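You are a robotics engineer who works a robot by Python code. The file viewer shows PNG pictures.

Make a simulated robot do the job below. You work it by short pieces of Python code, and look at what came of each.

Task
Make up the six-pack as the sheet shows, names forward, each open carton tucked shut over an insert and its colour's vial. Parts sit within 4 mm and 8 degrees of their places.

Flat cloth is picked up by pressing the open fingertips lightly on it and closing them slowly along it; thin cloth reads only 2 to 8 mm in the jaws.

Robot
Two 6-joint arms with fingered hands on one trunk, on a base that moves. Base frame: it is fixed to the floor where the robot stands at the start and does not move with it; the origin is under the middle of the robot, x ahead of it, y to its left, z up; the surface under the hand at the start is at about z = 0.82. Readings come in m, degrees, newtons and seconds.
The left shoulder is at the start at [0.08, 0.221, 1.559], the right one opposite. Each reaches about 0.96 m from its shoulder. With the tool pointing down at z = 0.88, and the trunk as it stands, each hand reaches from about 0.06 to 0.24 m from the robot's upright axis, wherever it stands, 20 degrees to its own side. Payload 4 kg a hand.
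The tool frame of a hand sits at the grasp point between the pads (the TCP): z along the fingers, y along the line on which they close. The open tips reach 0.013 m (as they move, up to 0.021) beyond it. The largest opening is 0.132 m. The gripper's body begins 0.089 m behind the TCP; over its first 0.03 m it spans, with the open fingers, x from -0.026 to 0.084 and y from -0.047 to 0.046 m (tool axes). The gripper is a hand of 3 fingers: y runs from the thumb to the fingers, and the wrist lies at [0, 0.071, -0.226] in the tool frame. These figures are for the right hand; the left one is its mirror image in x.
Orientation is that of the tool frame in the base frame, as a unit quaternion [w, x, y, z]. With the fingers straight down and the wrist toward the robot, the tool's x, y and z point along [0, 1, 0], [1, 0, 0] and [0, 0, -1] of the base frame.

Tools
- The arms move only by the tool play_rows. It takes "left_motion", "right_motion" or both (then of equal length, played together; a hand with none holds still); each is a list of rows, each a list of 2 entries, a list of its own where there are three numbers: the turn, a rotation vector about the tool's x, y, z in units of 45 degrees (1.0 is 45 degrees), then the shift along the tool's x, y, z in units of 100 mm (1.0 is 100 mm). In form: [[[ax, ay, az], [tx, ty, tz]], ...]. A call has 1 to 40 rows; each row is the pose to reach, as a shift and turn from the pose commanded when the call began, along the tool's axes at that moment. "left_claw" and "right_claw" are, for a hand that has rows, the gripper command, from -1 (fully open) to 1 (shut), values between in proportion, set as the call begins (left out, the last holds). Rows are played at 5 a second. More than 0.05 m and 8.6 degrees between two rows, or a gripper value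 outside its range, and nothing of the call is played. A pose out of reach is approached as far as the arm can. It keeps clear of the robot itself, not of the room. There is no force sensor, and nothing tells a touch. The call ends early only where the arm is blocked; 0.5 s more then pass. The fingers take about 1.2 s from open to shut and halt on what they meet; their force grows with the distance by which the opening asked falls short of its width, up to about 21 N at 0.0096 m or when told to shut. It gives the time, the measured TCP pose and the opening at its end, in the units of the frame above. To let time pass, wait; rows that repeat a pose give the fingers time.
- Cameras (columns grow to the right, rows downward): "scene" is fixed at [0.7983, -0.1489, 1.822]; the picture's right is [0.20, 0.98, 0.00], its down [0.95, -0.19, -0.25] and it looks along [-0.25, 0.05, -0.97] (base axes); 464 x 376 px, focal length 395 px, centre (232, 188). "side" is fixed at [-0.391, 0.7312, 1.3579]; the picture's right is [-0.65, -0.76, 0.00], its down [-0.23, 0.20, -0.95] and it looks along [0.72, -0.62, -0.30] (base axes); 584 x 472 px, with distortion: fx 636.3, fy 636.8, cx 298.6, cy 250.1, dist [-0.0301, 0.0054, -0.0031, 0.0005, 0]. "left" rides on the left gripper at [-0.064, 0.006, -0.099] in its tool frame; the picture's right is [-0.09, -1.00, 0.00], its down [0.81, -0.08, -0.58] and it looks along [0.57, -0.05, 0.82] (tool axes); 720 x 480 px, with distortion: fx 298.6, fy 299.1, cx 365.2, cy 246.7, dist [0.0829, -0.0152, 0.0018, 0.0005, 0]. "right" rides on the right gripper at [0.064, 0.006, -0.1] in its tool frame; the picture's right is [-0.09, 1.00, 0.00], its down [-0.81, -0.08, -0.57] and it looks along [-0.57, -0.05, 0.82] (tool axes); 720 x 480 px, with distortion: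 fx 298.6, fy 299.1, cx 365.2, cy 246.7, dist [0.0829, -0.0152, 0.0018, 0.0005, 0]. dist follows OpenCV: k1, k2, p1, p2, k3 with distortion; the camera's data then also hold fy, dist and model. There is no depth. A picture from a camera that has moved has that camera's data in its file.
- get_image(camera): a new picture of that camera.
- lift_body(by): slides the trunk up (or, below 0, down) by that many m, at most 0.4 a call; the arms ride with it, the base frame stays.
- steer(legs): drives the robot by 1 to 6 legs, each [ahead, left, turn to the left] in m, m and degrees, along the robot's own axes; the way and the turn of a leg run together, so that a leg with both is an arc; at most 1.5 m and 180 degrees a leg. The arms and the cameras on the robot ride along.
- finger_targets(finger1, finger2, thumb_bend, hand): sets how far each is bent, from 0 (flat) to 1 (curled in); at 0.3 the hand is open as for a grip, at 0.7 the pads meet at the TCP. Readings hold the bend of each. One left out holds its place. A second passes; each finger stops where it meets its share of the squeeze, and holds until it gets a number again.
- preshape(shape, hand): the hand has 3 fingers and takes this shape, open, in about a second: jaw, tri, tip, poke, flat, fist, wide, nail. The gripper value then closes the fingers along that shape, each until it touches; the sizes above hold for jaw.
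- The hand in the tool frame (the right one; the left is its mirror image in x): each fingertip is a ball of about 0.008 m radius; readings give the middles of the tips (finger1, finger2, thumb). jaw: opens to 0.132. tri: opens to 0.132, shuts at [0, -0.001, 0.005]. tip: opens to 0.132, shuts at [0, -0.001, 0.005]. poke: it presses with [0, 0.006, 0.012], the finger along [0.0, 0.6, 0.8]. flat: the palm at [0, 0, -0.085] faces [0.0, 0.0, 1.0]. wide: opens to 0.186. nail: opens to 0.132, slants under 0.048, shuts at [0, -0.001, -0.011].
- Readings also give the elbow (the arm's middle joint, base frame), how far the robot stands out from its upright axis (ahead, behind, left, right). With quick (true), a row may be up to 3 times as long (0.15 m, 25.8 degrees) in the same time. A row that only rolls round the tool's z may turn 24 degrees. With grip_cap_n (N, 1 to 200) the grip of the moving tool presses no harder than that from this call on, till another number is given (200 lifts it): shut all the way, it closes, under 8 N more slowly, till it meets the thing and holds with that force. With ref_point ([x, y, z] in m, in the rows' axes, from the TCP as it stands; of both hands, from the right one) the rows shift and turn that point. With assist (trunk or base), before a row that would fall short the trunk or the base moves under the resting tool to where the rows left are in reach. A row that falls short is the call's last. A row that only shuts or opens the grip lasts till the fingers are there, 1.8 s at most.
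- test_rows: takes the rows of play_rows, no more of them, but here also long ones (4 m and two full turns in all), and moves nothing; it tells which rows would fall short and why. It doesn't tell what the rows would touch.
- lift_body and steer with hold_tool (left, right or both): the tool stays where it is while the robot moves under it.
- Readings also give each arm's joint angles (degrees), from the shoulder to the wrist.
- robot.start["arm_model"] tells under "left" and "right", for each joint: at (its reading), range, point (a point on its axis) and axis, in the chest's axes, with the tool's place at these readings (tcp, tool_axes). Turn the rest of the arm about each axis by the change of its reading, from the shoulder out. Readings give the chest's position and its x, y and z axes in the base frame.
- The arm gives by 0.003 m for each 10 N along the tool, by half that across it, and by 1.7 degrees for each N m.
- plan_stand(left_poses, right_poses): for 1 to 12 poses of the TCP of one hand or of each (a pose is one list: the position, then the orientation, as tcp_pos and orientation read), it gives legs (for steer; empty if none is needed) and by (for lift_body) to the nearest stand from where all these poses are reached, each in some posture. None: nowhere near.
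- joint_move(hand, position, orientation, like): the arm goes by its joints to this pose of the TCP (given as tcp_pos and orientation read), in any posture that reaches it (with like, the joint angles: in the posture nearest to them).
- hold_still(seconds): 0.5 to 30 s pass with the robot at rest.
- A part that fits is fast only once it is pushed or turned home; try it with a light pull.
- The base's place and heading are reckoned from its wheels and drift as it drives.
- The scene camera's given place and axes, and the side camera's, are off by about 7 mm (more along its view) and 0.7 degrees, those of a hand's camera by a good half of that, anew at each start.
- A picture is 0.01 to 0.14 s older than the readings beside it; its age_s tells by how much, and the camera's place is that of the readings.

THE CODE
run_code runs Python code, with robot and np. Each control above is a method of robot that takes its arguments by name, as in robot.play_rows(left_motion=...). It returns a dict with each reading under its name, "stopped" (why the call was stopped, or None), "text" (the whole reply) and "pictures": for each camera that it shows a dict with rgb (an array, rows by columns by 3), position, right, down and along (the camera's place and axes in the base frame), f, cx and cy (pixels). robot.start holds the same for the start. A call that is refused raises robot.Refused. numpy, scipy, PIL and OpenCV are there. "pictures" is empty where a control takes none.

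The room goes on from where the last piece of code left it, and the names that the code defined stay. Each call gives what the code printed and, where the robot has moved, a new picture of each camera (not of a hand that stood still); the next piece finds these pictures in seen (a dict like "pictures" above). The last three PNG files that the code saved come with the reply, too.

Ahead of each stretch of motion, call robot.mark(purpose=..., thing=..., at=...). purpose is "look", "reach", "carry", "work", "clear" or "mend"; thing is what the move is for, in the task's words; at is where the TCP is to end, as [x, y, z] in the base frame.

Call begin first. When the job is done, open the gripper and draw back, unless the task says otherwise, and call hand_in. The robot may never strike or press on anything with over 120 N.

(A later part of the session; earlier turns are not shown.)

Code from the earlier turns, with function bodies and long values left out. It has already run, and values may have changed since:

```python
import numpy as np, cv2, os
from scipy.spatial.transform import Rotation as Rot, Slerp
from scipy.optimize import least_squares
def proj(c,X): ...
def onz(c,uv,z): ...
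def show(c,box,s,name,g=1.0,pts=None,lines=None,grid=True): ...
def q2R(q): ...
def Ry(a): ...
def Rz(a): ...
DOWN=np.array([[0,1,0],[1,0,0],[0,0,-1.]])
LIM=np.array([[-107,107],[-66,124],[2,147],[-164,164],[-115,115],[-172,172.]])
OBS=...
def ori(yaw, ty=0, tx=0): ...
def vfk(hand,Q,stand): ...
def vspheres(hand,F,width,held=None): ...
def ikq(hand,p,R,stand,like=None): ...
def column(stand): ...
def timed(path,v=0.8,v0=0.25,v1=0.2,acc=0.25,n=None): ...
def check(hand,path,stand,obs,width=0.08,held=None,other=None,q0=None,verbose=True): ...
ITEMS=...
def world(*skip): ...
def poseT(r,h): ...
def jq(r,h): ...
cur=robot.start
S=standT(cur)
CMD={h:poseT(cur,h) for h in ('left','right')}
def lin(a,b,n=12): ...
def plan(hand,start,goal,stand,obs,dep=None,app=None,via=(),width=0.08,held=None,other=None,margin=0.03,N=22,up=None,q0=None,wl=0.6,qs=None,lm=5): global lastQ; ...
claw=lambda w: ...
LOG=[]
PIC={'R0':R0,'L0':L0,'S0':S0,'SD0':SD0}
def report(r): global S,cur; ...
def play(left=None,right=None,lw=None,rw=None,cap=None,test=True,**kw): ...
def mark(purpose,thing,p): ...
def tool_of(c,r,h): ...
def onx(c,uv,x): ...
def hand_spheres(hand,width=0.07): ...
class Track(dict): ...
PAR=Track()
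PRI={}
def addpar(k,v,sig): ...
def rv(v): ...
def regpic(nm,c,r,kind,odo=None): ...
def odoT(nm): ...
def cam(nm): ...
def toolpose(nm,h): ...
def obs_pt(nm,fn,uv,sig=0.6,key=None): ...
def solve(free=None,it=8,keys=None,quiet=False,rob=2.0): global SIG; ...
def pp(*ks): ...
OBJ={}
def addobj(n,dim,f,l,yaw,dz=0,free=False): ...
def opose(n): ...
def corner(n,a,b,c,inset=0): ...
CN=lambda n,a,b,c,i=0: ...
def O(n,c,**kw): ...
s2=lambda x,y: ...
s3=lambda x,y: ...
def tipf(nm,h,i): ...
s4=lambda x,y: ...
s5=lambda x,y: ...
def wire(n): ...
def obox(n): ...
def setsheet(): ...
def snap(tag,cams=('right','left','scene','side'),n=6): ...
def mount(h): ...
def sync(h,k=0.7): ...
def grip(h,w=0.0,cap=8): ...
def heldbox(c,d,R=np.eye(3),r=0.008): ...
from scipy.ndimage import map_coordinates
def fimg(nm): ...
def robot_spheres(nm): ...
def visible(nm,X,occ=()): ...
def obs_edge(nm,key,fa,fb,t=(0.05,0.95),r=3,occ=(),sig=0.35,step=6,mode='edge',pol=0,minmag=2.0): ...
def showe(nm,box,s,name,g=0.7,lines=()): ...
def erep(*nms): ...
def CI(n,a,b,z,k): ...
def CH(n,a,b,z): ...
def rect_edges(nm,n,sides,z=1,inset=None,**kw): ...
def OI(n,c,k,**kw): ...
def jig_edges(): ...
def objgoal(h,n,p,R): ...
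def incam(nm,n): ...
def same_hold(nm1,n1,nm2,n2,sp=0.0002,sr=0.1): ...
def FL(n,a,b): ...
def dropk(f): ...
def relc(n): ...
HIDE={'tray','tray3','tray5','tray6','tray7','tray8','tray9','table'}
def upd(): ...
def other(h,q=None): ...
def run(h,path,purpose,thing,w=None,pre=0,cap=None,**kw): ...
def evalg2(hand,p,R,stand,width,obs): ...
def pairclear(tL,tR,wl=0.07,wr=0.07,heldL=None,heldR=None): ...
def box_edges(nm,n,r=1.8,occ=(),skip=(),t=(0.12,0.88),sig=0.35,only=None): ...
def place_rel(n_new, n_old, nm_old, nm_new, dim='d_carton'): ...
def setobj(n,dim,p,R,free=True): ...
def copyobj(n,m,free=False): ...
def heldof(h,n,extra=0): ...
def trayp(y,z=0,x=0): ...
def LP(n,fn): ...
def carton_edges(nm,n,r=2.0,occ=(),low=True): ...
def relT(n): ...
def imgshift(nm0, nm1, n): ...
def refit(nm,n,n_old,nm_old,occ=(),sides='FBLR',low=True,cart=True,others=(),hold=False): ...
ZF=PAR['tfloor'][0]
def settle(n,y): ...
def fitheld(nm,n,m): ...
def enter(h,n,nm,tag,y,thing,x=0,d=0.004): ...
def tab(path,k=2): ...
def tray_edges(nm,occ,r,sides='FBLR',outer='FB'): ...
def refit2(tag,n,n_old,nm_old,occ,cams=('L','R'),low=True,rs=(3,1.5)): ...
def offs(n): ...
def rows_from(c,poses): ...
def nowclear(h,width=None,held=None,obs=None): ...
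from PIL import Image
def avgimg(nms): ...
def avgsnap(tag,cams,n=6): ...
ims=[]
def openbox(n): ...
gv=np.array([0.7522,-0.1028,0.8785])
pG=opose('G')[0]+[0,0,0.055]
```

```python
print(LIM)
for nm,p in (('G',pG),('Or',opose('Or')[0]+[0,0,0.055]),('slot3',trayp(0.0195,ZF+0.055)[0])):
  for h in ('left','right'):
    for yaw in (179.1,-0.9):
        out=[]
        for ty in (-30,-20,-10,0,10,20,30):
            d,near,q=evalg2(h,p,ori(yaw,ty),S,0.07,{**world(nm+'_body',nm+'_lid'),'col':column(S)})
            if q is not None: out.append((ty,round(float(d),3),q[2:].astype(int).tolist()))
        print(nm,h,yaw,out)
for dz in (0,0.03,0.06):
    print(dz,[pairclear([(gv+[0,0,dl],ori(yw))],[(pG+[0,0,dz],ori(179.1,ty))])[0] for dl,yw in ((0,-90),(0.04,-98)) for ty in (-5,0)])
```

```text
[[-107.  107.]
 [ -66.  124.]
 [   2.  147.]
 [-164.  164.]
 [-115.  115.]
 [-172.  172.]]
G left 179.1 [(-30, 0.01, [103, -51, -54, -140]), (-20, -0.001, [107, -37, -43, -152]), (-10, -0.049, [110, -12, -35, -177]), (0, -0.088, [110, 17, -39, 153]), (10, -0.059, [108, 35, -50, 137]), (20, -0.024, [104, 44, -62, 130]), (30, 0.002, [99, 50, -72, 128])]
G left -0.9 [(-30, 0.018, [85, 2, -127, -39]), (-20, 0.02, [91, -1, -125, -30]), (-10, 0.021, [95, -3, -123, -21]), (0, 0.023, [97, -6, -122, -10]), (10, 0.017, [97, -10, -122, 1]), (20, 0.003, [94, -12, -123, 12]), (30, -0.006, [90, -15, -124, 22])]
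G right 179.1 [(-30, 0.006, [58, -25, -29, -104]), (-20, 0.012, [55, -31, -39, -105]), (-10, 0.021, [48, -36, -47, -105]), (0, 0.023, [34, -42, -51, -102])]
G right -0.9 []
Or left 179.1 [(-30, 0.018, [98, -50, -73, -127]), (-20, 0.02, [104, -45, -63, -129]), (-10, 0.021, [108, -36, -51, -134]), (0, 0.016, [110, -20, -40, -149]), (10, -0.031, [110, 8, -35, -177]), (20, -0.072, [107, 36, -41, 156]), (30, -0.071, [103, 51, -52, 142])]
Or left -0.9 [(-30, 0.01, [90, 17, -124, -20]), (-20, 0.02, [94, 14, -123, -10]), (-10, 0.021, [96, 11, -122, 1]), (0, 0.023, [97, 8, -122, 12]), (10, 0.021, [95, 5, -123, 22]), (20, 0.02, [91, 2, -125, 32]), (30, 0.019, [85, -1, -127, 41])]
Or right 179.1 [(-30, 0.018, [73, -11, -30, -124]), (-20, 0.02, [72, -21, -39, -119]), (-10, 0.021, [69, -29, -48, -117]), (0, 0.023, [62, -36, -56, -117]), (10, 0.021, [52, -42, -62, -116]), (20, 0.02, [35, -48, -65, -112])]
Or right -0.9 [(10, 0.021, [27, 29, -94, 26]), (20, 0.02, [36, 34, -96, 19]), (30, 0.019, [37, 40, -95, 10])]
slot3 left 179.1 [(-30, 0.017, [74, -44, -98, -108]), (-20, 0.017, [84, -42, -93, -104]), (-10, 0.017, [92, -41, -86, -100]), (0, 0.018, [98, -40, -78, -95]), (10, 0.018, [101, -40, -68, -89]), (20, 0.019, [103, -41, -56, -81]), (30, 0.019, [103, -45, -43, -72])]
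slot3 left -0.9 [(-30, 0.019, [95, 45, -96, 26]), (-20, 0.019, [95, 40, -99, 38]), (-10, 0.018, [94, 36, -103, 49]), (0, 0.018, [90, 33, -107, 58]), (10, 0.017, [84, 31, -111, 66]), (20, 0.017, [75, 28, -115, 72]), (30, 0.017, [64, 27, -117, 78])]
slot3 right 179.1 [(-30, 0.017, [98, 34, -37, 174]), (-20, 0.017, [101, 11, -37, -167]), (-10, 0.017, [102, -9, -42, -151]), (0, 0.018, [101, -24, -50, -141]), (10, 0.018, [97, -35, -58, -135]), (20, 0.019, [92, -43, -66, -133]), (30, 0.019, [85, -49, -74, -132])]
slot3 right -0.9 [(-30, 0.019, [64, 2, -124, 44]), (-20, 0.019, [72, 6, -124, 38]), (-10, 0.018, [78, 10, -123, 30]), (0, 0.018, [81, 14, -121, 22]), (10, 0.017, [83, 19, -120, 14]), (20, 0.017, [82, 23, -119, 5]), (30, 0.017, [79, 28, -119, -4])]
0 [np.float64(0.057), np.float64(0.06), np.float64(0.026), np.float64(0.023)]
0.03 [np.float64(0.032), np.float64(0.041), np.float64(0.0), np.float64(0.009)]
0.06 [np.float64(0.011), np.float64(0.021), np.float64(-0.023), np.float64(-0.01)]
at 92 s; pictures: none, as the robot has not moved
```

```python
pre=(gv+[-0.002,0,0.05],ori(-100))
pathL=plan('left',CMD['left'],pre,S,world(),dep=[0,0,0.04],app=[-0.012,0,0.04],via=[((0.42,-0.2,1.06),ori(205,-5)),((0.60,-0.11,1.135),ori(235,0)),((0.715,-0.10,1.07),ori(250,0))],width=0.06,other=other('left'),margin=0.028,N=26)
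check('left',pathL,S,world(),0.06,other=other('left'));tab(pathL,1)
```

```text
left len 13.8 qmin [ -53.  -17.   61.  -43. -110. -124.] qmax [ 12.  23. 121. -38. -82. -85.] near {'sheet': (-0.002, 54, 7), 'strutL': (0.035, 59, 7), 'wall': (0.025, 59, 6), 'switch': (0.019, 59, 25), 'T': (0.027, 0, 14), 'C1': (0.009, 0, 19), 'D2': (0.009, 0, 14)}
[[   0.355   -0.303    0.891   -0.04     0.117   -0.992  179.478]
 [   0.355   -0.303    0.911   -0.04     0.117   -0.992  179.478]
 [   0.355   -0.303    0.931   -0.04     0.117   -0.992  179.478]
 [   0.363   -0.299    0.948   -0.04     0.116   -0.992 -178.952]
 [   0.376   -0.294    0.962   -0.041    0.113   -0.993 -176.518]
 [   0.39    -0.288    0.976   -0.042    0.11    -0.993 -173.614]
 [   0.407   -0.282    0.989   -0.043    0.106   -0.993 -170.455]
 [   0.424   -0.275    1.002   -0.044    0.102   -0.994 -167.16 ]
 [   0.441   -0.267    1.015   -0.044    0.097   -0.994 -163.795]
 [   0.459   -0.26     1.028   -0.044    0.093   -0.995 -160.394]
 [   0.476   -0.252    1.04    -0.044    0.088   -0.995 -156.979]
 [   0.494   -0.245    1.053   -0.043    0.082   -0.996 -153.559]
 [   0.512   -0.237    1.065   -0.042    0.077   -0.996 -150.14 ]
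 [   0.53    -0.229    1.078   -0.041    0.071   -0.997 -146.728]
 [   0.548   -0.221    1.09    -0.04     0.065   -0.997 -143.323]
 [   0.566   -0.213    1.101   -0.038    0.059   -0.998 -139.931]
 [   0.584   -0.205    1.112   -0.037    0.053   -0.998 -136.555]
 [   0.603   -0.196    1.121   -0.035    0.046   -0.998 -133.204]
 [   0.623   -0.188    1.127   -0.034    0.039   -0.999 -129.895]
 [   0.643   -0.18     1.129   -0.033    0.03    -0.999 -126.622]
 [   0.663   -0.171    1.129   -0.032    0.022   -0.999 -123.386]
 [   0.682   -0.163    1.126   -0.03     0.015   -0.999 -120.197]
 [   0.698   -0.154    1.119   -0.027    0.008   -1.    -117.08 ]
 [   0.71    -0.145    1.106   -0.023    0.004   -1.    -114.075]
 [   0.717   -0.137    1.087   -0.019    0.002   -1.    -111.206]
 [   0.722   -0.129    1.066   -0.015    0.001   -1.    -108.451]
 [   0.725   -0.121    1.043   -0.011    0.001   -1.    -105.832]
 [   0.729   -0.113    1.02    -0.008    0.001   -1.    -103.419]
 [   0.735   -0.107    0.995   -0.006    0.001   -1.    -101.357]
 [   0.738   -0.103    0.968    0.      -0.      -1.    -100.   ]
 [   0.744   -0.103    0.949    0.      -0.      -1.    -100.   ]
 [   0.75    -0.103    0.929   -0.       0.      -1.    -100.   ]]
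at 92 s; pictures: none, as the robot has not moved
```

```python
print(OBS['switch'],OBS['sheet'],OBS['wall'])
from scipy.optimize import minimize
W=world('gv')
for z in (0.90,0.93,0.96,0.99,1.02,1.05,1.08,1.11):
    best=[]
    for l in (-0.103,-0.07,-0.04):
        def cst(x):
            d,near,q=evalg2('left',np.array([x[0],l,z]),ori(x[1]*100,x[2]*100),S,0.05,W)
            return -min(d,0.04)+0.003*abs(x[2]*10)**2+0.02*max(0,abs(q[4])-108)/10 if q is not None else 1
        r=minimize(cst,[0.74,-1.05,0.0],method='Nelder-Mead',options=dict(initial_simplex=[[0.74,-1.05,0],[0.75,-1.05,0],[0.74,-1.15,0],[0.74,-1.05,0.04]],maxfev=90))
        best.append((l,(r.x*[1,100,100]).round(3).tolist(),round(-r.fun,3)))
    print(z,best)
```

```text
(array([ 0.822, -0.12 ,  1.192]), array([0.02 , 0.043, 0.044]), array([[1., 0., 0.],
       [0., 1., 0.],
       [0., 0., 1.]])) (array([ 0.5743, -0.2105,  0.9549]), array([0.0025, 0.2105, 0.1506]), array([[ 0.8642,  0.0087,  0.503 ],
       [-0.0075,  1.    , -0.0044],
       [-0.503 ,  0.    ,  0.8643]])) (array([ 0.922, -0.1  ,  1.2  ]), array([0.1, 2. , 1.2]), array([[ 0.9999,  0.014 ,  0.    ],
       [-0.014 ,  0.9999,  0.    ],
       [ 0.    ,  0.    ,  1.    ]]))
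0.9 [(-0.103, [0.747, -96.477, 0.025], np.float64(0.019)), (-0.07, [0.746, -94.803, 0.11], np.float64(0.019)), (-0.04, [0.751, -98.804, -0.084], np.float64(0.019))]
0.93 [(-0.103, [0.747, -124.87, -1.966], np.float64(0.031)), (-0.07, [0.749, -124.062, -1.342], np.float64(0.031)), (-0.04, [0.749, -124.247, -1.476], np.float64(0.031))]
0.96 [(-0.103, [0.753, -124.921, -1.116], np.float64(0.026)), (-0.07, [0.752, -125.866, -1.465], np.float64(0.026)), (-0.04, [0.752, -126.003, -2.012], np.float64(0.026))]
0.99 [(-0.103, [0.729, -152.433, -8.608], np.float64(0.029)), (-0.07, [0.73, -153.852, -7.045], np.float64(0.03)), (-0.04, [0.755, -127.297, 0.369], np.float64(0.025))]
1.02 [(-0.103, [0.728, -120.667, -2.849], np.float64(0.029)), (-0.07, [0.73, -122.097, -2.219], np.float64(0.029)), (-0.04, [0.743, -133.006, 1.631], np.float64(0.033))]
1.05 [(-0.103, [0.719, -90.309, 3.059], np.float64(0.04)), (-0.07, [0.717, -87.322, 2.557], np.float64(0.04)), (-0.04, [0.714, -86.595, 0.075], np.float64(0.04))]
1.08 [(-0.103, [0.722, -95.135, 3.851], np.float64(0.04)), (-0.07, [0.718, -93.675, 2.178], np.float64(0.04)), (-0.04, [0.72, -89.435, 3.505], np.float64(0.04))]
1.11 [(-0.103, [0.719, -104.221, 1.117], np.float64(0.04)), (-0.07, [0.721, -112.276, 0.005], np.float64(0.04)), (-0.04, [0.723, -114.9, 0.001], np.float64(0.04))]
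at 92 s; pictures: none, as the robot has not moved
```

```python
from scipy.interpolate import CubicSpline,PchipInterpolator
def spl(keys,n=60):
    # keys: (f,l,z,yaw,ty[,tx]) -> smooth path
    K=np.array([list(k)+[0]*(6-len(k)) for k in keys],float)
    s=np.r_[0,np.cumsum(np.maximum(np.linalg.norm(np.diff(K[:,:3],axis=0),axis=1)/0.05,np.linalg.norm(np.diff(K[:,3:],axis=0),axis=1)/8.6*0.5)+1e-6)]
    P_=PchipInterpolator(s,K)(np.linspace(0,s[-1],n))
    return [(x[:3],ori(*x[3:])) for x in P_]
def key(pose,near=None):
    p,R=pose;e=Rot.from_matrix(R@DOWN.T).as_euler('ZXY',degrees=True)
    r=least_squares(lambda x:Rot.from_matrix(ori(*x)@R.T).as_rotvec(),[np.degrees(np.arctan2(R[1,1],R[0,1])),0,0],xtol=1e-14,ftol=1e-14,gtol=1e-14).x
    if near is not None: r[0]=near+(r[0]-near+180)%360-180
    return list(p)+list(r)
k0=key(CMD['left'],180);print(k0)
keysL=[k0,[k0[0]+0.002,k0[1],0.925]+k0[3:],(0.41,-0.27,1.01,190,-6),(0.53,-0.20,1.11,208,-3),(0.65,-0.14,1.145,222,-1),(0.718,-0.112,1.09,228,0),(0.732,-0.105,1.035,229,-2),(0.748,-0.103,0.985,228,-1),(0.751,-0.103,0.96,231,-1),(0.749,-0.103,0.925,240,-1)]
pathL=spl(keysL)
check('left',pathL,S,world(),0.055,other=other('left'))
fin=spl([keysL[-1],(0.749,-0.103,0.90,262,0),(0.7522,-0.1028,0.877,270,0)]);check('left',fin,S,world('gv'),0.055)
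tp=timed(pathL,v=0.8);print(len(tp));tab(tp,1)
```

```text
[np.float64(0.3552030457809119), np.float64(-0.30256928826800694), np.float64(0.8910533345301582), np.float64(179.2009130189499), np.float64(-6.697545168231013), np.float64(-2.373633569526914)]
left len 14.7 qmin [ -53.  -18.   66.  -40. -104. -136.] qmax [  13.   19.  130.  -34.  -75. -102.] near {'sheet': (0.02, 42, 19), 'wall': (0.025, 54, 21), 'switch': (0.022, 52, 3), 'gv': (0.035, 59, 24), 'T': (0.026, 0, 14), 'C1': (0.006, 0, 19), 'D2': (0.006, 1, 14)}
left len 3.5 qmin [  12.   19.   40.  -40.  -84. -102.] qmax [ 12.  30.  66. -39. -76. -69.] near {'sheet': (0.016, 58, 28), 'strutL': (0.022, 59, 7), 'wall': (0.019, 59, 6), 'switch': (0.016, 54, 25)}
21
[[   0.356   -0.303    0.909   -0.04     0.117   -0.992  179.478]
 [   0.36    -0.301    0.939   -0.038    0.116   -0.992  179.939]
 [   0.378   -0.29     0.972   -0.026    0.111   -0.993 -176.399]
 [   0.401   -0.275    1.      -0.018    0.105   -0.994 -171.638]
 [   0.425   -0.261    1.028   -0.022    0.097   -0.995 -167.341]
 [   0.451   -0.246    1.054   -0.025    0.084   -0.996 -163.271]
 [   0.478   -0.23     1.077   -0.027    0.07    -0.997 -159.231]
 [   0.507   -0.213    1.098   -0.026    0.056   -0.998 -155.133]
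 [   0.538   -0.196    1.114   -0.024    0.043   -0.999 -150.926]
 [   0.571   -0.178    1.127   -0.021    0.033   -0.999 -146.813]
 [   0.605   -0.161    1.138   -0.018    0.024   -1.    -142.847]
 [   0.64    -0.145    1.145   -0.013    0.015   -1.    -139.05 ]
 [   0.674   -0.13     1.137   -0.007    0.008   -1.    -135.72 ]
 [   0.703   -0.118    1.112   -0.002    0.002   -1.    -133.238]
 [   0.722   -0.11     1.079   -0.003    0.003   -1.    -131.674]
 [   0.73    -0.105    1.041   -0.025    0.022   -0.999 -131.026]
 [   0.743   -0.103    1.004   -0.017    0.015   -1.    -131.667]
 [   0.75    -0.103    0.97    -0.013    0.011   -1.    -130.556]
 [   0.751   -0.103    0.945   -0.014    0.01    -1.    -125.876]
 [   0.75    -0.103    0.932   -0.015    0.009   -1.    -122.316]
 [   0.749   -0.103    0.925   -0.015    0.009   -1.    -120.   ]]
at 92 s; pictures: none, as the robot has not moved
```

```python
keysL[5]=(0.722,-0.112,1.10,228,0);keysL[4]=(0.65,-0.14,1.15,222,-1)
pathL=spl(keysL);check('left',pathL,S,world(),0.059,other=other('left'))
run('left',pathL,'reach','green vial',v=0.8,v1=0.15)
snap(34,('left','scene','side'))
print(nowclear('left'))
```

```text
left len 14.9 qmin [ -53.  -18.   66.  -40. -104. -136.] qmax [  13.   19.  130.  -34.  -75. -102.] near {'sheet': (0.023, 53, 7), 'wall': (0.024, 54, 21), 'switch': (0.022, 52, 3), 'T': (0.027, 0, 14), 'C1': (0.008, 0, 19), 'D2': (0.008, 1, 14)}
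t 96.5 stopped None stand [  0.0668  -0.2351 -23.8      1.5588]
  left [ 0.7477 -0.104   0.923 ] err mm [-1.3 -1.  -2. ] deg [0.28 0.15 0.14] w 0.0593 q [  12.4   19.2   66.1  -39.7  -75.5 -101.6]
  right [ 0.3705 -0.5345  0.9636] err mm [ 0.5  0.5 -1.4] deg [ 0.11 -0.16  0.13] w 0.0641 q [ -18.8  -18.5  114.5  -17.2  -59.2 -157.4]
{'sheet': (0.027, 28), 'wall': (0.033, 4), 'gv': (0.034, 24)}
at 97 s; pictures: scene, left, side
```

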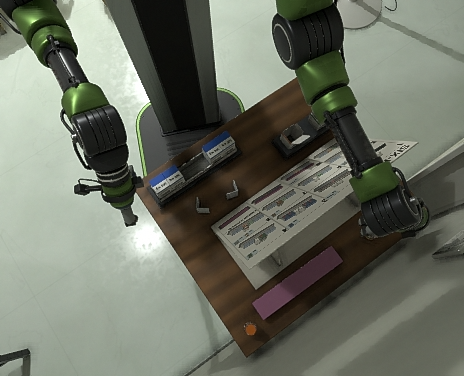

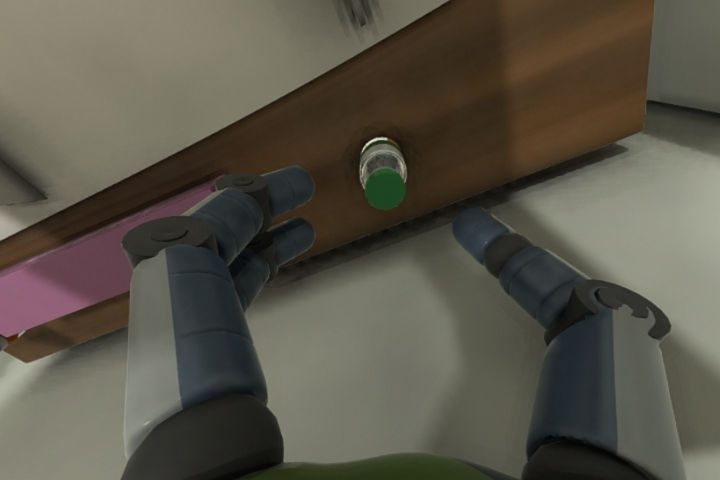

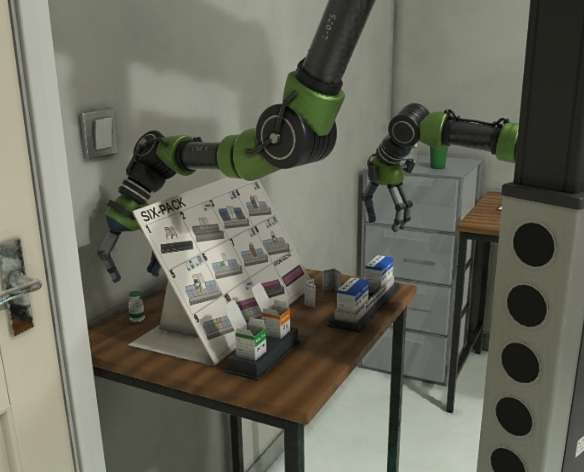

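```python
def circ(c,r,n=25): t=np.linspace(0,2*np.pi,n);return np.array(c)+r*np.c_[np.cos(t),np.sin(t),0*t]
show(cam('L34'),(345,125,425,220),10,'a.png',0.7,lines=[circ(gv,0.011),circ([gv[0],gv[1],0.821],0.0145)])
show(cam('SD34'),(115,280,160,330),18,'b.png',0.7,lines=[circ(gv,0.011),circ([gv[0],gv[1],0.821],0.0145)])
print(PAR['zt'])
```

```text
[0.8209]
at 97 s; pictures: a.png, b.png
```

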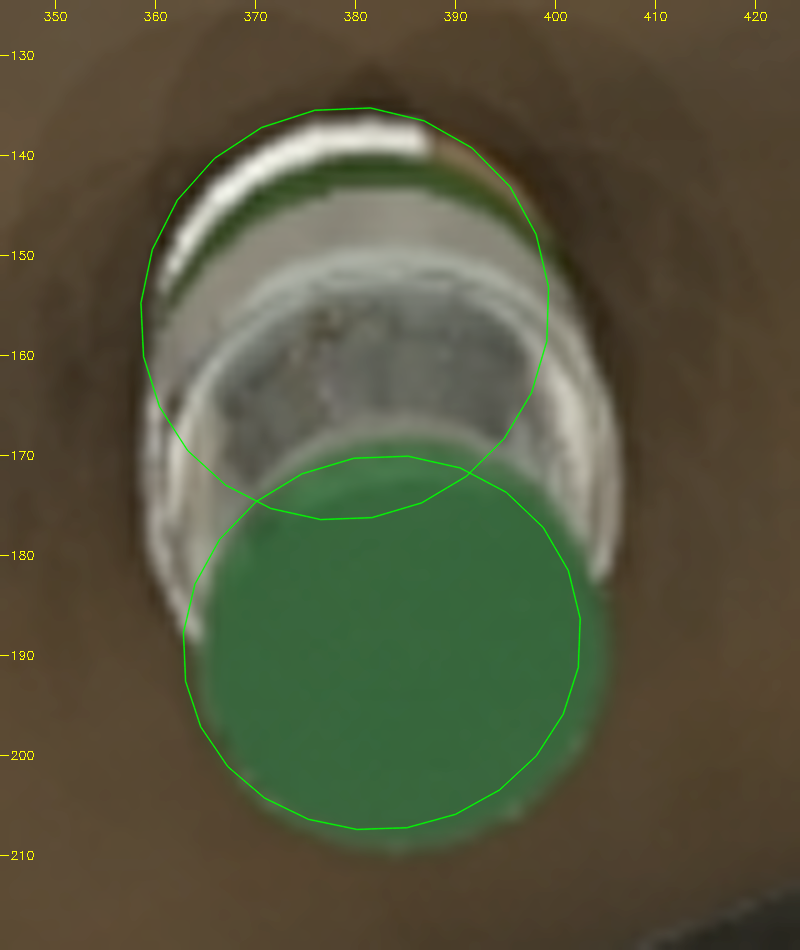

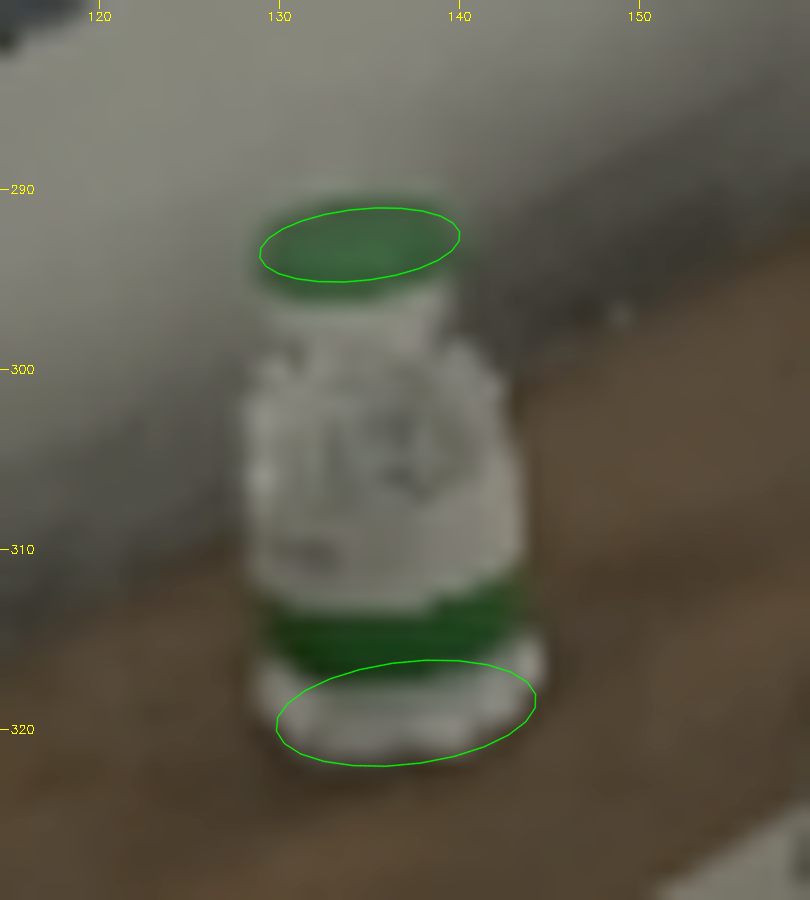

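```python
def edgepts(nm,P3,r=2.5,pol=0):
    c=cam(nm);uv=proj(c,P3);T=np.gradient(uv,axis=0);T/=np.linalg.norm(T,axis=1)[:,None];im=fimg(nm);off=np.arange(-r,r+.01,0.25);out=[]
    for u,t in zip(uv,T):
        n=np.array([-t[1],t[0]]);Q=u+off[:,None]*n
        pr=np.stack([map_coordinates(im[...,ch],[Q[:,1],Q[:,0]],order=3,prefilter=False,mode='nearest') for ch in range(3)],1)
        pr=np.c_[pr,2*(pr[:,1]-pr[:,0])]
        m=np.linalg.norm(np.gradient(pr,axis=0),axis=1);out.append(u+off[m.argmax()]*n)
    return np.array(out)
def fitcirc(nm,uv,z,c0):
    X=np.array([onz(cam(nm),u,z) for u in uv]).reshape(-1,3)
    r=least_squares(lambda x:np.linalg.norm(X[:,:2]-x[:2],axis=1)-x[2],[c0[0],c0[1],0.011],loss='soft_l1',f_scale=0.0003);return r.x,r.fun.std()
uv=np.array([(364.7,191),(365.5,196),(369,202.3),(374,206.6),(384,209.7),(396,205.8),(402,199),(405.2,190),(403,181.5),(396,174.6),(385,172.2),(376,174)])
for z in (0.877,0.8785,0.88): print(z,fitcirc('L34',uv,z,gv))
uvb=np.array([(360.3,152),(364,144),(371,138.3),(381,136.1),(390,138.2),(396,143)])
print(fitcirc('L34',uvb,0.823,gv))
print([k for k in cur if k.startswith('left')])
for r_ in LOG[-8:]+[LOG[3]]:
    for h in ('left',):
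        p,R=np.array(r_[h+'_tcp_pos']),q2R(r_[h+'_orientation'])
        tk=[k for k in r_ if k.startswith(h) and ('tip' in k or 'bend' in k)]
        print(r_[h+'_width'],{k:r_[k] for k in tk})
print(cur['text'])
```

```text
0.877 (array([ 0.7544, -0.1023,  0.0112]), np.float64(0.00012882932470908802))
0.8785 (array([ 0.7537, -0.1021,  0.0111]), np.float64(0.00012759175202922834))
0.88 (array([ 0.7531, -0.1019,  0.011 ]), np.float64(0.00012635430112874224))
(array([ 0.7524, -0.1022,  0.0144]), np.float64(6.913311504012611e-05))
['left_tcp_pos', 'left_orientation', 'left_width', 'left_shape', 'left_bend', 'left_fingertips', 'left_joint angles', 'left_elbow', "left joints allow a turn about the tool's z of"]
0.0595 {'left_bend': [0.52, 0.52, 0.52], 'left_fingertips': [[-0.0116, 0.0375, 0.0049], [0.0128, 0.0366, 0.0046], [-0.0003, -0.0383, 0.0037]]}
0.0367 {'left_bend': [0.59, 0.59, 0.6], 'left_fingertips': [[-0.0113, 0.0273, 0.005], [0.0123, 0.0275, 0.0049], [-0.0005, -0.0247, 0.0035]]}
0.0358 {'left_bend': [0.59, 0.59, 0.6], 'left_fingertips': [[-0.0119, 0.0261, 0.0055], [0.0122, 0.0261, 0.0055], [-0.0005, -0.0247, 0.0035]]}
0.0358 {'left_bend': [0.59, 0.59, 0.6], 'left_fingertips': [[-0.0119, 0.0261, 0.0055], [0.0122, 0.0261, 0.0055], [-0.0005, -0.0247, 0.0035]]}
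0.0358 {'left_bend': [0.59, 0.59, 0.6], 'left_fingertips': [[-0.0119, 0.0261, 0.0055], [0.0122, 0.0261, 0.0055], [-0.0005, -0.0247, 0.0035]]}
0.0358 {'left_bend': [0.59, 0.59, 0.6], 'left_fingertips': [[-0.0119, 0.0261, 0.0055], [0.0122, 0.0261, 0.0055], [-0.0005, -0.0247, 0.0035]]}
0.0591 {'left_bend': [0.52, 0.52, 0.52], 'left_fingertips': [[-0.0121, 0.0385, 0.0054], [0.0123, 0.0381, 0.0054], [-0.0004, -0.0384, 0.0035]]}
0.0593 {'left_bend': [0.52, 0.52, 0.52], 'left_fingertips': [[-0.0121, 0.0385, 0.0054], [0.0123, 0.0381, 0.0054], [-0.0004, -0.0384, 0.0035]]}
0.069 {'left_bend': [0.49, 0.49, 0.49], 'left_fingertips': [[-0.012, 0.0422, 0.0048], [0.0122, 0.0434, 0.0047], [-0.0002, -0.0441, 0.0039]]}
time: 96.5
left_tcp_pos: [0.7257, 0.2078, 0.923]
left_orientation: [-0.002, 0.999, -0.052, -0.011]
left_width: 0.0593
left_shape: jaw
left_bend: [0.52, 0.52, 0.52]
left_fingertips: [[-0.0121, 0.0385, 0.0054], [0.0123, 0.0381, 0.0054], [-0.0004, -0.0384, 0.0035]]
left_joint angles: [12.4, 19.2, 0.0, 66.1, -39.7, -75.5, -101.6]
left_elbow: [0.3908, 0.0654, 1.2191]
right_tcp_pos: [0.5553, -0.3386, 0.9636]
right_orientation: [-0.017, -0.701, 0.713, -0.018]
right_width: 0.0641
right_shape: jaw
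right_bend: [0.51, 0.5, 0.51]
right_fingertips: [[0.0113, 0.0401, 0.0049], [-0.0123, 0.0402, 0.0063], [-0.0002, -0.041, 0.0041]]
right_joint angles: [-18.8, -18.5, 0.0, 114.5, -17.2, -59.2, -157.4]
right_elbow: [0.1525, -0.438, 1.1926]
left joints allow a turn about the tool's z of: [60.0, -140.0]
trunk travel left (down, up): [-0.812, 0.028]
robot x, y, heading: [0.1563, -0.1879, 0.1]
stands out: [0.615, 0.29, 0.473, 0.311]
chest position: [0.1584, -0.1879, 1.5588]
chest axes: [[1.0, -0.0025, -0.002], [0.0025, 1.0, -0.0004], [0.002, 0.0004, 1.0]]
at 97 s; pictures: none, as the robot has not moved
```

```python
gv=np.array([0.7533,-0.1021,0.879])
eL=poseT(cur,'left')[0]-CMD['left'][0]
gL=gv+[0,0.0022,-0.0005]-eL*[0.7,0.7,1]
k0=key(CMD['left'],240)
fin=spl([k0,(0.7495,-0.101,0.902,262,0),list(gL)+[270,0.3]]);check('left',fin,S,world('gv'),0.05)
qLf=ikq('left',*fin[-1],S)
preR=(np.array([0.444,-0.052,0.935]),ori(179.1,-3))
kR=key(CMD['right'],160);print(kR)
pathR=spl([kR,(0.39,-0.40,0.972,166,2),(0.425,-0.23,0.968,175,-1),(0.444,-0.11,0.955,179,-3),list(preR[0])+[179.1,-3]])
check('right',pathR,S,world(),0.09,other=other('right',qLf))
tR=timed(pathR,v=0.8,v1=0.15);tL=timed(fin,v=0.5,v0=0.2,v1=0.12);print(len(tR),len(tL))
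print(pairclear(tL,tR,0.05,0.09))
```

```text
left len 3.5 qmin [  12.   19.   41.  -40.  -84. -102.] qmax [ 12.  30.  66. -39. -76. -69.] near {'sheet': (0.018, 58, 28), 'strutL': (0.024, 59, 7), 'wall': (0.018, 59, 6), 'switch': (0.014, 56, 25)}
[np.float64(0.37), np.float64(-0.535), np.float64(0.965), np.float64(155.0), np.float64(3.000000000000002), np.float64(-3.122538388007409e-16)]
right len 9.9 qmin [ -75.  -19.   63.  -34.  -69. -158.] qmax [ -18.   22.  115.  -17.  -60. -116.] near {'G_body': (0.032, 59, 19), 'G_lid': (0.013, 59, 24), 'Or_lid': (0.014, 53, 24), 'other': (-0.017, 52, 26)}
15 9
[ 0.265  0.239  0.205  0.173  0.141  0.111  0.084  0.06   0.038  0.011 -0.01  -0.017 -0.012 -0.004  0.002]
at 97 s; pictures: none, as the robot has not moved
```

```python
FL=vfk('left',qLf,S);print({k:(np.round(v[0],3) if np.ndim(v[0])==1 else '') for k,v in FL.items()})
oL=other('right',qLf)
def pc(p,R,w=0.09):
    try: q=ikq('right',p,R,S)
    except ValueError: return np.nan
    B,rb=vspheres('right',vfk('right',q,S),w);return (np.linalg.norm(oL[0][:,None]-B[0][None],axis=2)-oL[1][:,None]-rb[None]).min()
for f in (0.385,0.444):
  for ty in (0,10):
    print('f',f,'ty',ty)
    for z in (0.95,0.925,0.90,0.875):
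        print(z,np.round([pc(np.array([f,l,z]),ori(179.1,ty)) for l in (-0.026,-0.05,-0.08,-0.12,-0.16,-0.2,-0.24)],3))
```

```text
{'p': array([ 0.754, -0.099,  0.881]), 'R': '', 'w': array([ 0.753, -0.17 ,  1.106]), 'el': array([ 0.445, -0.108,  1.253]), 'sh': array([ 0.229, -0.065,  1.559]), 'fa': array([ 0.928, -0.186, -0.321]), 'ax6': array([0.352, 0.718, 0.6  ])}
f 0.385 ty 0
0.95 [0.05  0.04  0.032 0.031 0.042 0.061 0.088]
0.925 [0.062 0.053 0.045 0.045 0.054 0.073 0.098]
0.9 [0.077 0.068 0.062 0.061 0.069 0.086 0.11 ]
0.875 [0.094 0.086 0.08  0.079 0.087 0.102 0.124]
f 0.385 ty 10
0.95 [0.074 0.059 0.044 0.033 0.032 0.043 0.063]
0.925 [0.085 0.071 0.058 0.047 0.046 0.056 0.074]
0.9 [0.096 0.086 0.073 0.063 0.063 0.071 0.088]
0.875 [0.104 0.103 0.091 0.081 0.081 0.088 0.104]
f 0.444 ty 0
0.95 [ 0.011 -0.003 -0.014 -0.014  0.001  0.027  0.054]
0.925 [0.027 0.015 0.005 0.005 0.018 0.041 0.068]
0.9 [0.045 0.035 0.026 0.026 0.037 0.057 0.084]
0.875 [0.058 0.056 0.048 0.048 0.057 0.075 0.1  ]
f 0.444 ty 10
0.95 [ 0.034  0.023  0.004 -0.012 -0.013  0.002  0.028]
0.925 [0.043 0.038 0.021 0.007 0.007 0.019 0.042]
0.9 [  nan 0.049 0.041 0.029 0.028 0.039 0.059]
0.875 [  nan   nan 0.061 0.051 0.05  0.059 0.077]
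at 97 s; pictures: none, as the robot has not moved
```

```python
# open-carton top: lid angle a (0 shut, 90 upright), tab bend b, flap angles (0 shut, 90 upright)
addpar('top',[0.037,0.013,0.015],[0.001,0.003,0.003])
def lidpt(n,s,y,a=None):
    a=np.radians(PAR['a_'+n][0] if a is None else a);p,R=opose(n);d=PAR[OBJ[n]]
    return p+R@np.array([d[0]/2-s*np.cos(a),y,d[2]+s*np.sin(a)])
def tabpt(n,s,y):
    a=np.radians(PAR['a_'+n][0]-PAR['a_'+n][1]);p,R=opose(n)
    return lidpt(n,PAR['top'][0],y)+R@np.array([-s*np.cos(a),0,s*np.sin(a)])
def flappt(n,side,s,x):
    a=np.radians(PAR['a_'+n][2 if side>0 else 3]);p,R=opose(n);d=PAR[OBJ[n]]
    return p+R@np.array([x,side*(d[1]/2-s*np.cos(a)),d[2]+s*np.sin(a)])
def topwire(n):
    L,t,fl=PAR['top'];h=0.0185
    W=[[lidpt(n,0,h),lidpt(n,L,h),lidpt(n,L,-h),lidpt(n,0,-h)],[tabpt(n,0,h-.001),tabpt(n,t,h-.004),tabpt(n,t,-h+.004),tabpt(n,0,-h+.001)]]
    for s in (1,-1): W.append([flappt(n,s,0,0.017),flappt(n,s,fl,0.013),flappt(n,s,fl,-0.013),flappt(n,s,0,-0.017)])
    return [(w,(255,0,255)) for w in W]
for n in('G','Or'): addpar('a_'+n,[115,20,115,115],30)
show(cam('SD33'),(210,270,320,390),8,'a.png',0.8,lines=topwire('G')+topwire('Or'))
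show(cam('S33'),(265,90,350,165),11,'b.png',0.7,lines=topwire('G')+topwire('Or'))
```

```text
at 97 s; pictures: a.png, b.png
```

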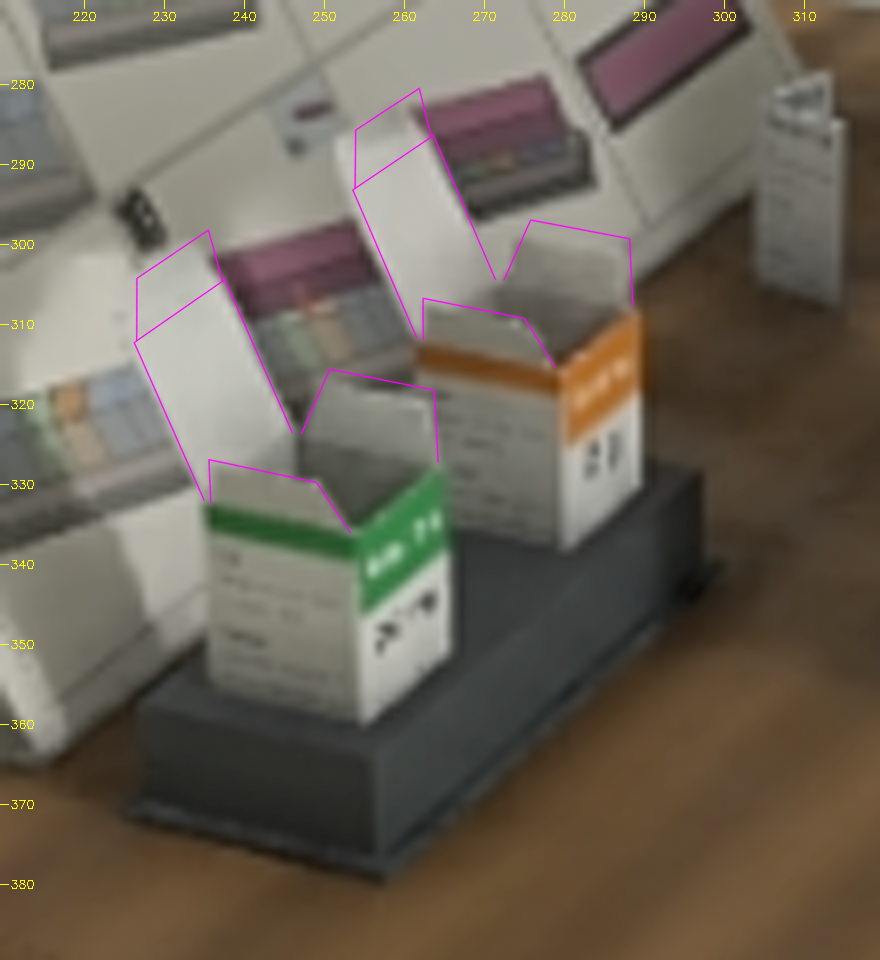

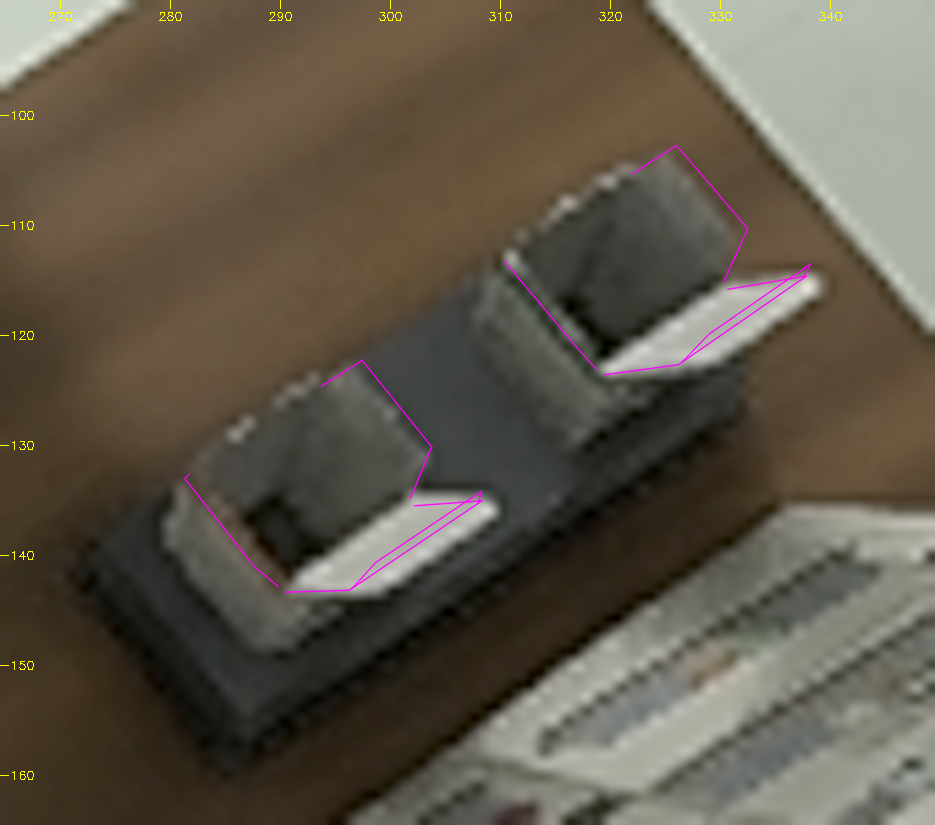

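```python
PAR['top'][:]=[0.037,0.011,0.0115]
for n in('G','Or'): PAR['a_'+n][:]=[116,3,115,115]
def openbox(n):
    p,R=opose(n);a=PAR['a_'+n][0];Rl=R@Ry(a-180)
    return {n+'_body':(p+R@[0,0,0.034],np.array([0.019,0.019,0.034]),R),n+'_flaps':(p+R@[0,0,0.073],np.array([0.017,0.024,0.0055]),R),n+'_lid':(lidpt(n,0.024,0),np.array([0.024,0.019,0.0008]),Rl)}
ITEMS.update(openbox('G'));ITEMS.update(openbox('Or'));print(ITEMS['G_lid'],tabpt('G',0.011,0))
pathR=spl([kR,(0.385,-0.42,0.968,165,2),(0.43,-0.27,0.94,176,0),(0.451,-0.18,0.905,179.1,0),(0.452,-0.12,0.897,179.1,-1),(0.452,-0.06,0.892,179.1,-2),(0.451,-0.032,0.886,179.1,-2)])
check('right',pathR,S,world(),0.092,other=other('right',qLf))
tR=timed(pathR,v=0.75,v1=0.15,acc=0.12);print(len(tR),pairclear(tL,tR,0.05,0.092))
```

```text
(array([ 0.47  , -0.0266,  0.9138]), array([0.024 , 0.019 , 0.0008]), array([[ 0.4383,  0.0101, -0.8987],
       [-0.0044,  0.9999,  0.0091],
       [ 0.8988,  0.    ,  0.4384]])) [ 0.48   -0.0267  0.9356]
right len 10.5 qmin [ -76.  -19.   40.  -40.  -65. -158.] qmax [ -18.   31.  115.  -17.  -51. -106.] near {'sheet': (0.014, 59, 24), 'nest': (0.029, 59, 14), 'C1': (0.021, 36, 14), 'D2': (0.032, 31, 14), 'G_body': (0.015, 56, 19), 'G_lid': (0.009, 59, 21), 'Or_body': (0.014, 46, 19), 'Or_lid': (0.014, 51, 21), 'G_flaps': (0.018, 56, 19), 'Or_flaps': (0.016, 45, 19), 'other': (0.025, 50, 26)}
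19 [0.268 0.25  0.228 0.202 0.173 0.146 0.123 0.102 0.082 0.064 0.048 0.035 0.028 0.025 0.026 0.03  0.036 0.042 0.048]
at 97 s; pictures: none, as the robot has not moved
```

```python
mark('reach','green open carton',pathR[-1][0])
play(left=tL,right=tR,rw=0.092)
snap(35)
print(nowclear('left'),nowclear('right'))
show(cam('L35'),(300,150,470,300),6,'a.png',0.7,lines=[circ(gv,0.0111),circ([gv[0],gv[1],0.821],0.0145)])
show(cam('R35'),(230,120,530,420),4,'b.png',0.7,lines=wire('G')+topwire('G'))
```

```text
t 101.5 stopped None stand [  0.0668  -0.2351 -23.8      1.5591]
  left [ 0.7511 -0.0997  0.8797] err mm [-3.1 -0.5 -0.8] deg [ 0.4  -0.02  0.  ] w 0.0593 q [ 12.6  29.6  41.8 -39.9 -82.8 -69.1]
  right [ 0.4518 -0.0327  0.8866] err mm [ 0.8 -0.7  0.6] deg [-0.06  0.19 -0.06] w 0.0918 q [ -76.5   32.5   38.   -40.5  -50.5 -104.9]
{'sheet': (0.014, 28), 'strutL': (0.021, 7), 'wall': (0.022, 6), 'switch': (0.018, 25), 'gv': (0.013, 14)} {'sheet': (0.013, 24), 'nest': (0.029, 14), 'G_body': (0.015, 19), 'G_lid': (0.01, 21), 'G_flaps': (0.018, 13)}
at 101 s; pictures: scene, right, left, side, a.png, b.png
```

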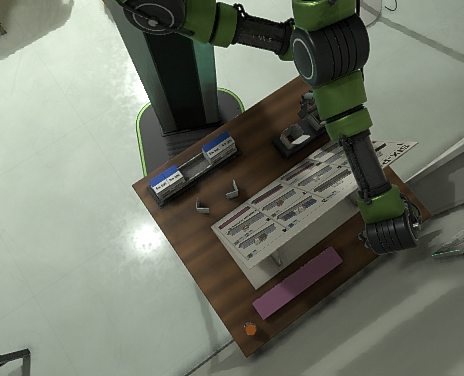

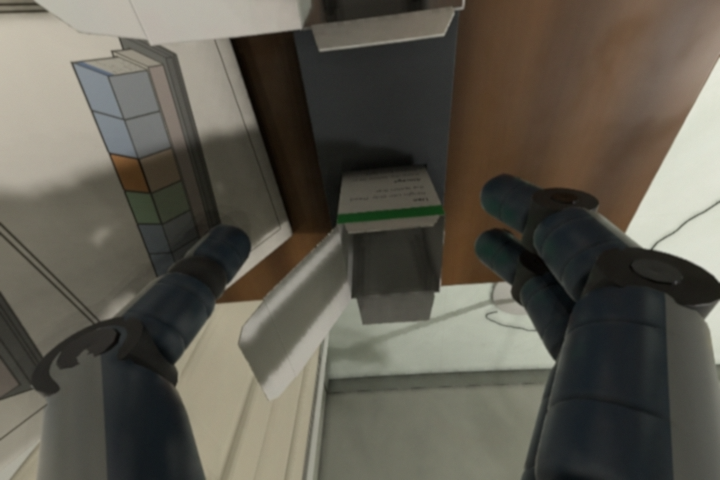

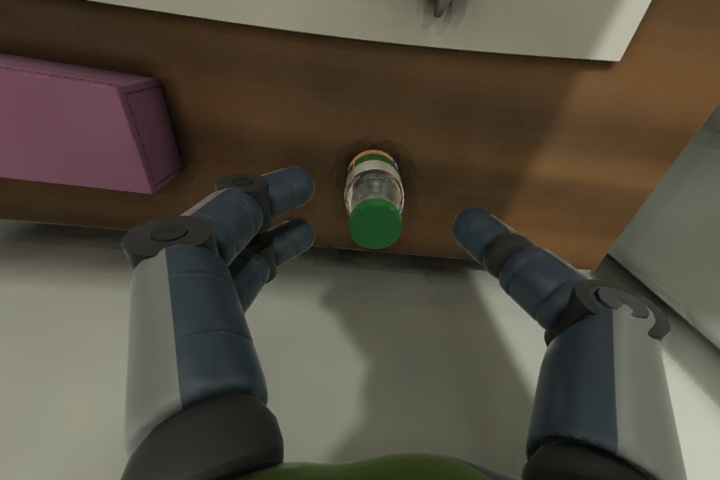

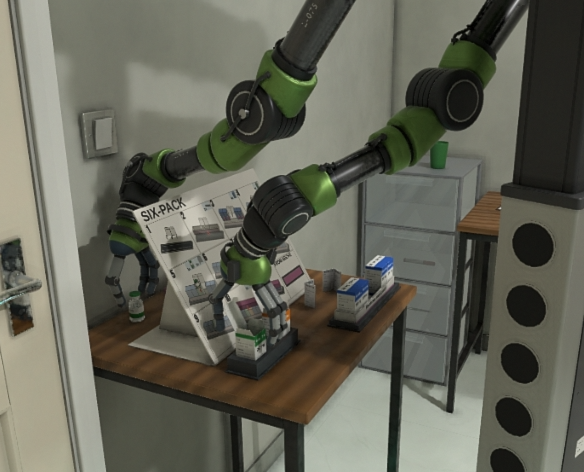

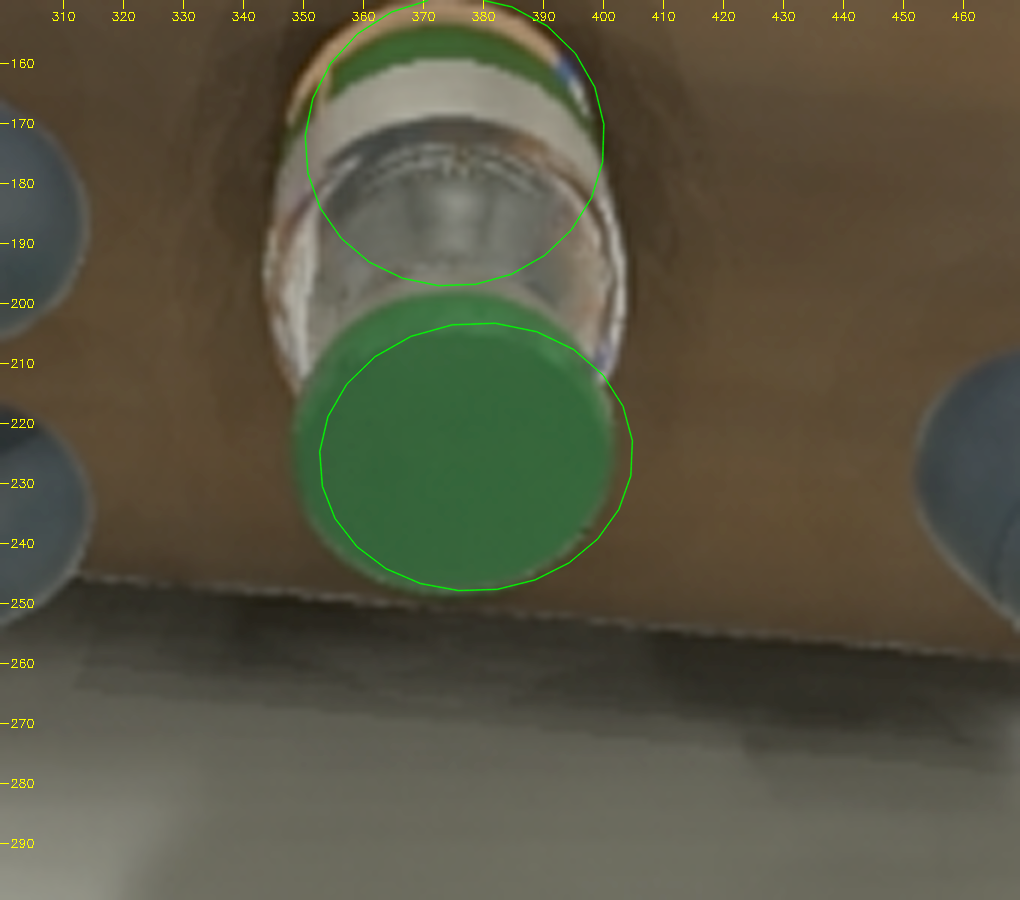

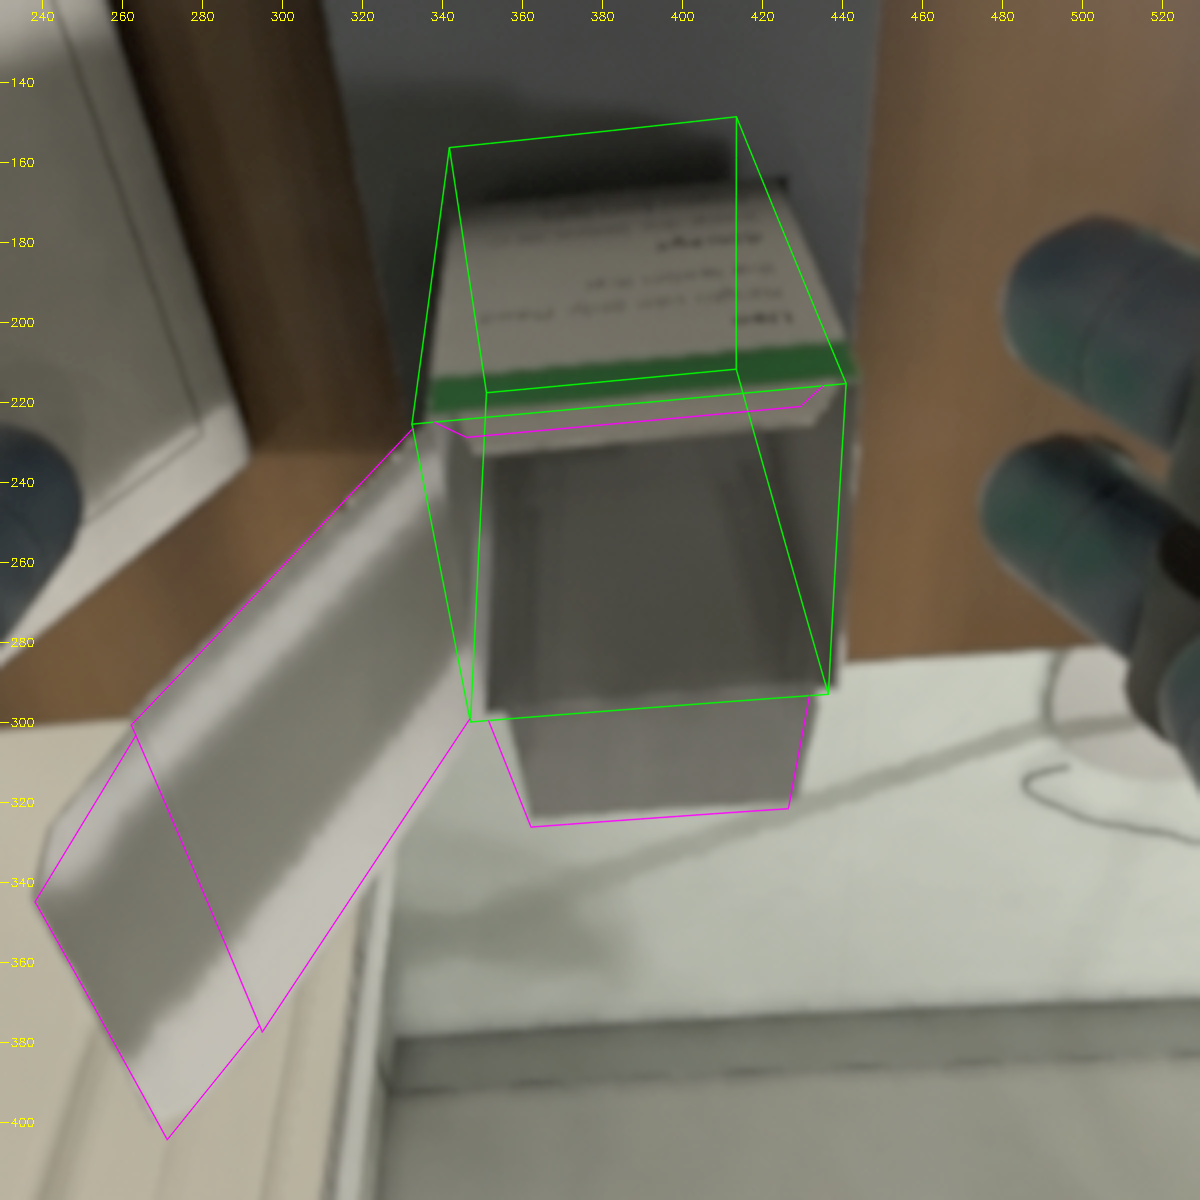

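```python
show(cam('R35'),(230,150,460,410),5,'a.png',0.75)
show(cam('R35'),(0,0,480,290),2.6,'b.png',0.75)
```

```text
at 101 s; pictures: a.png, b.png
```

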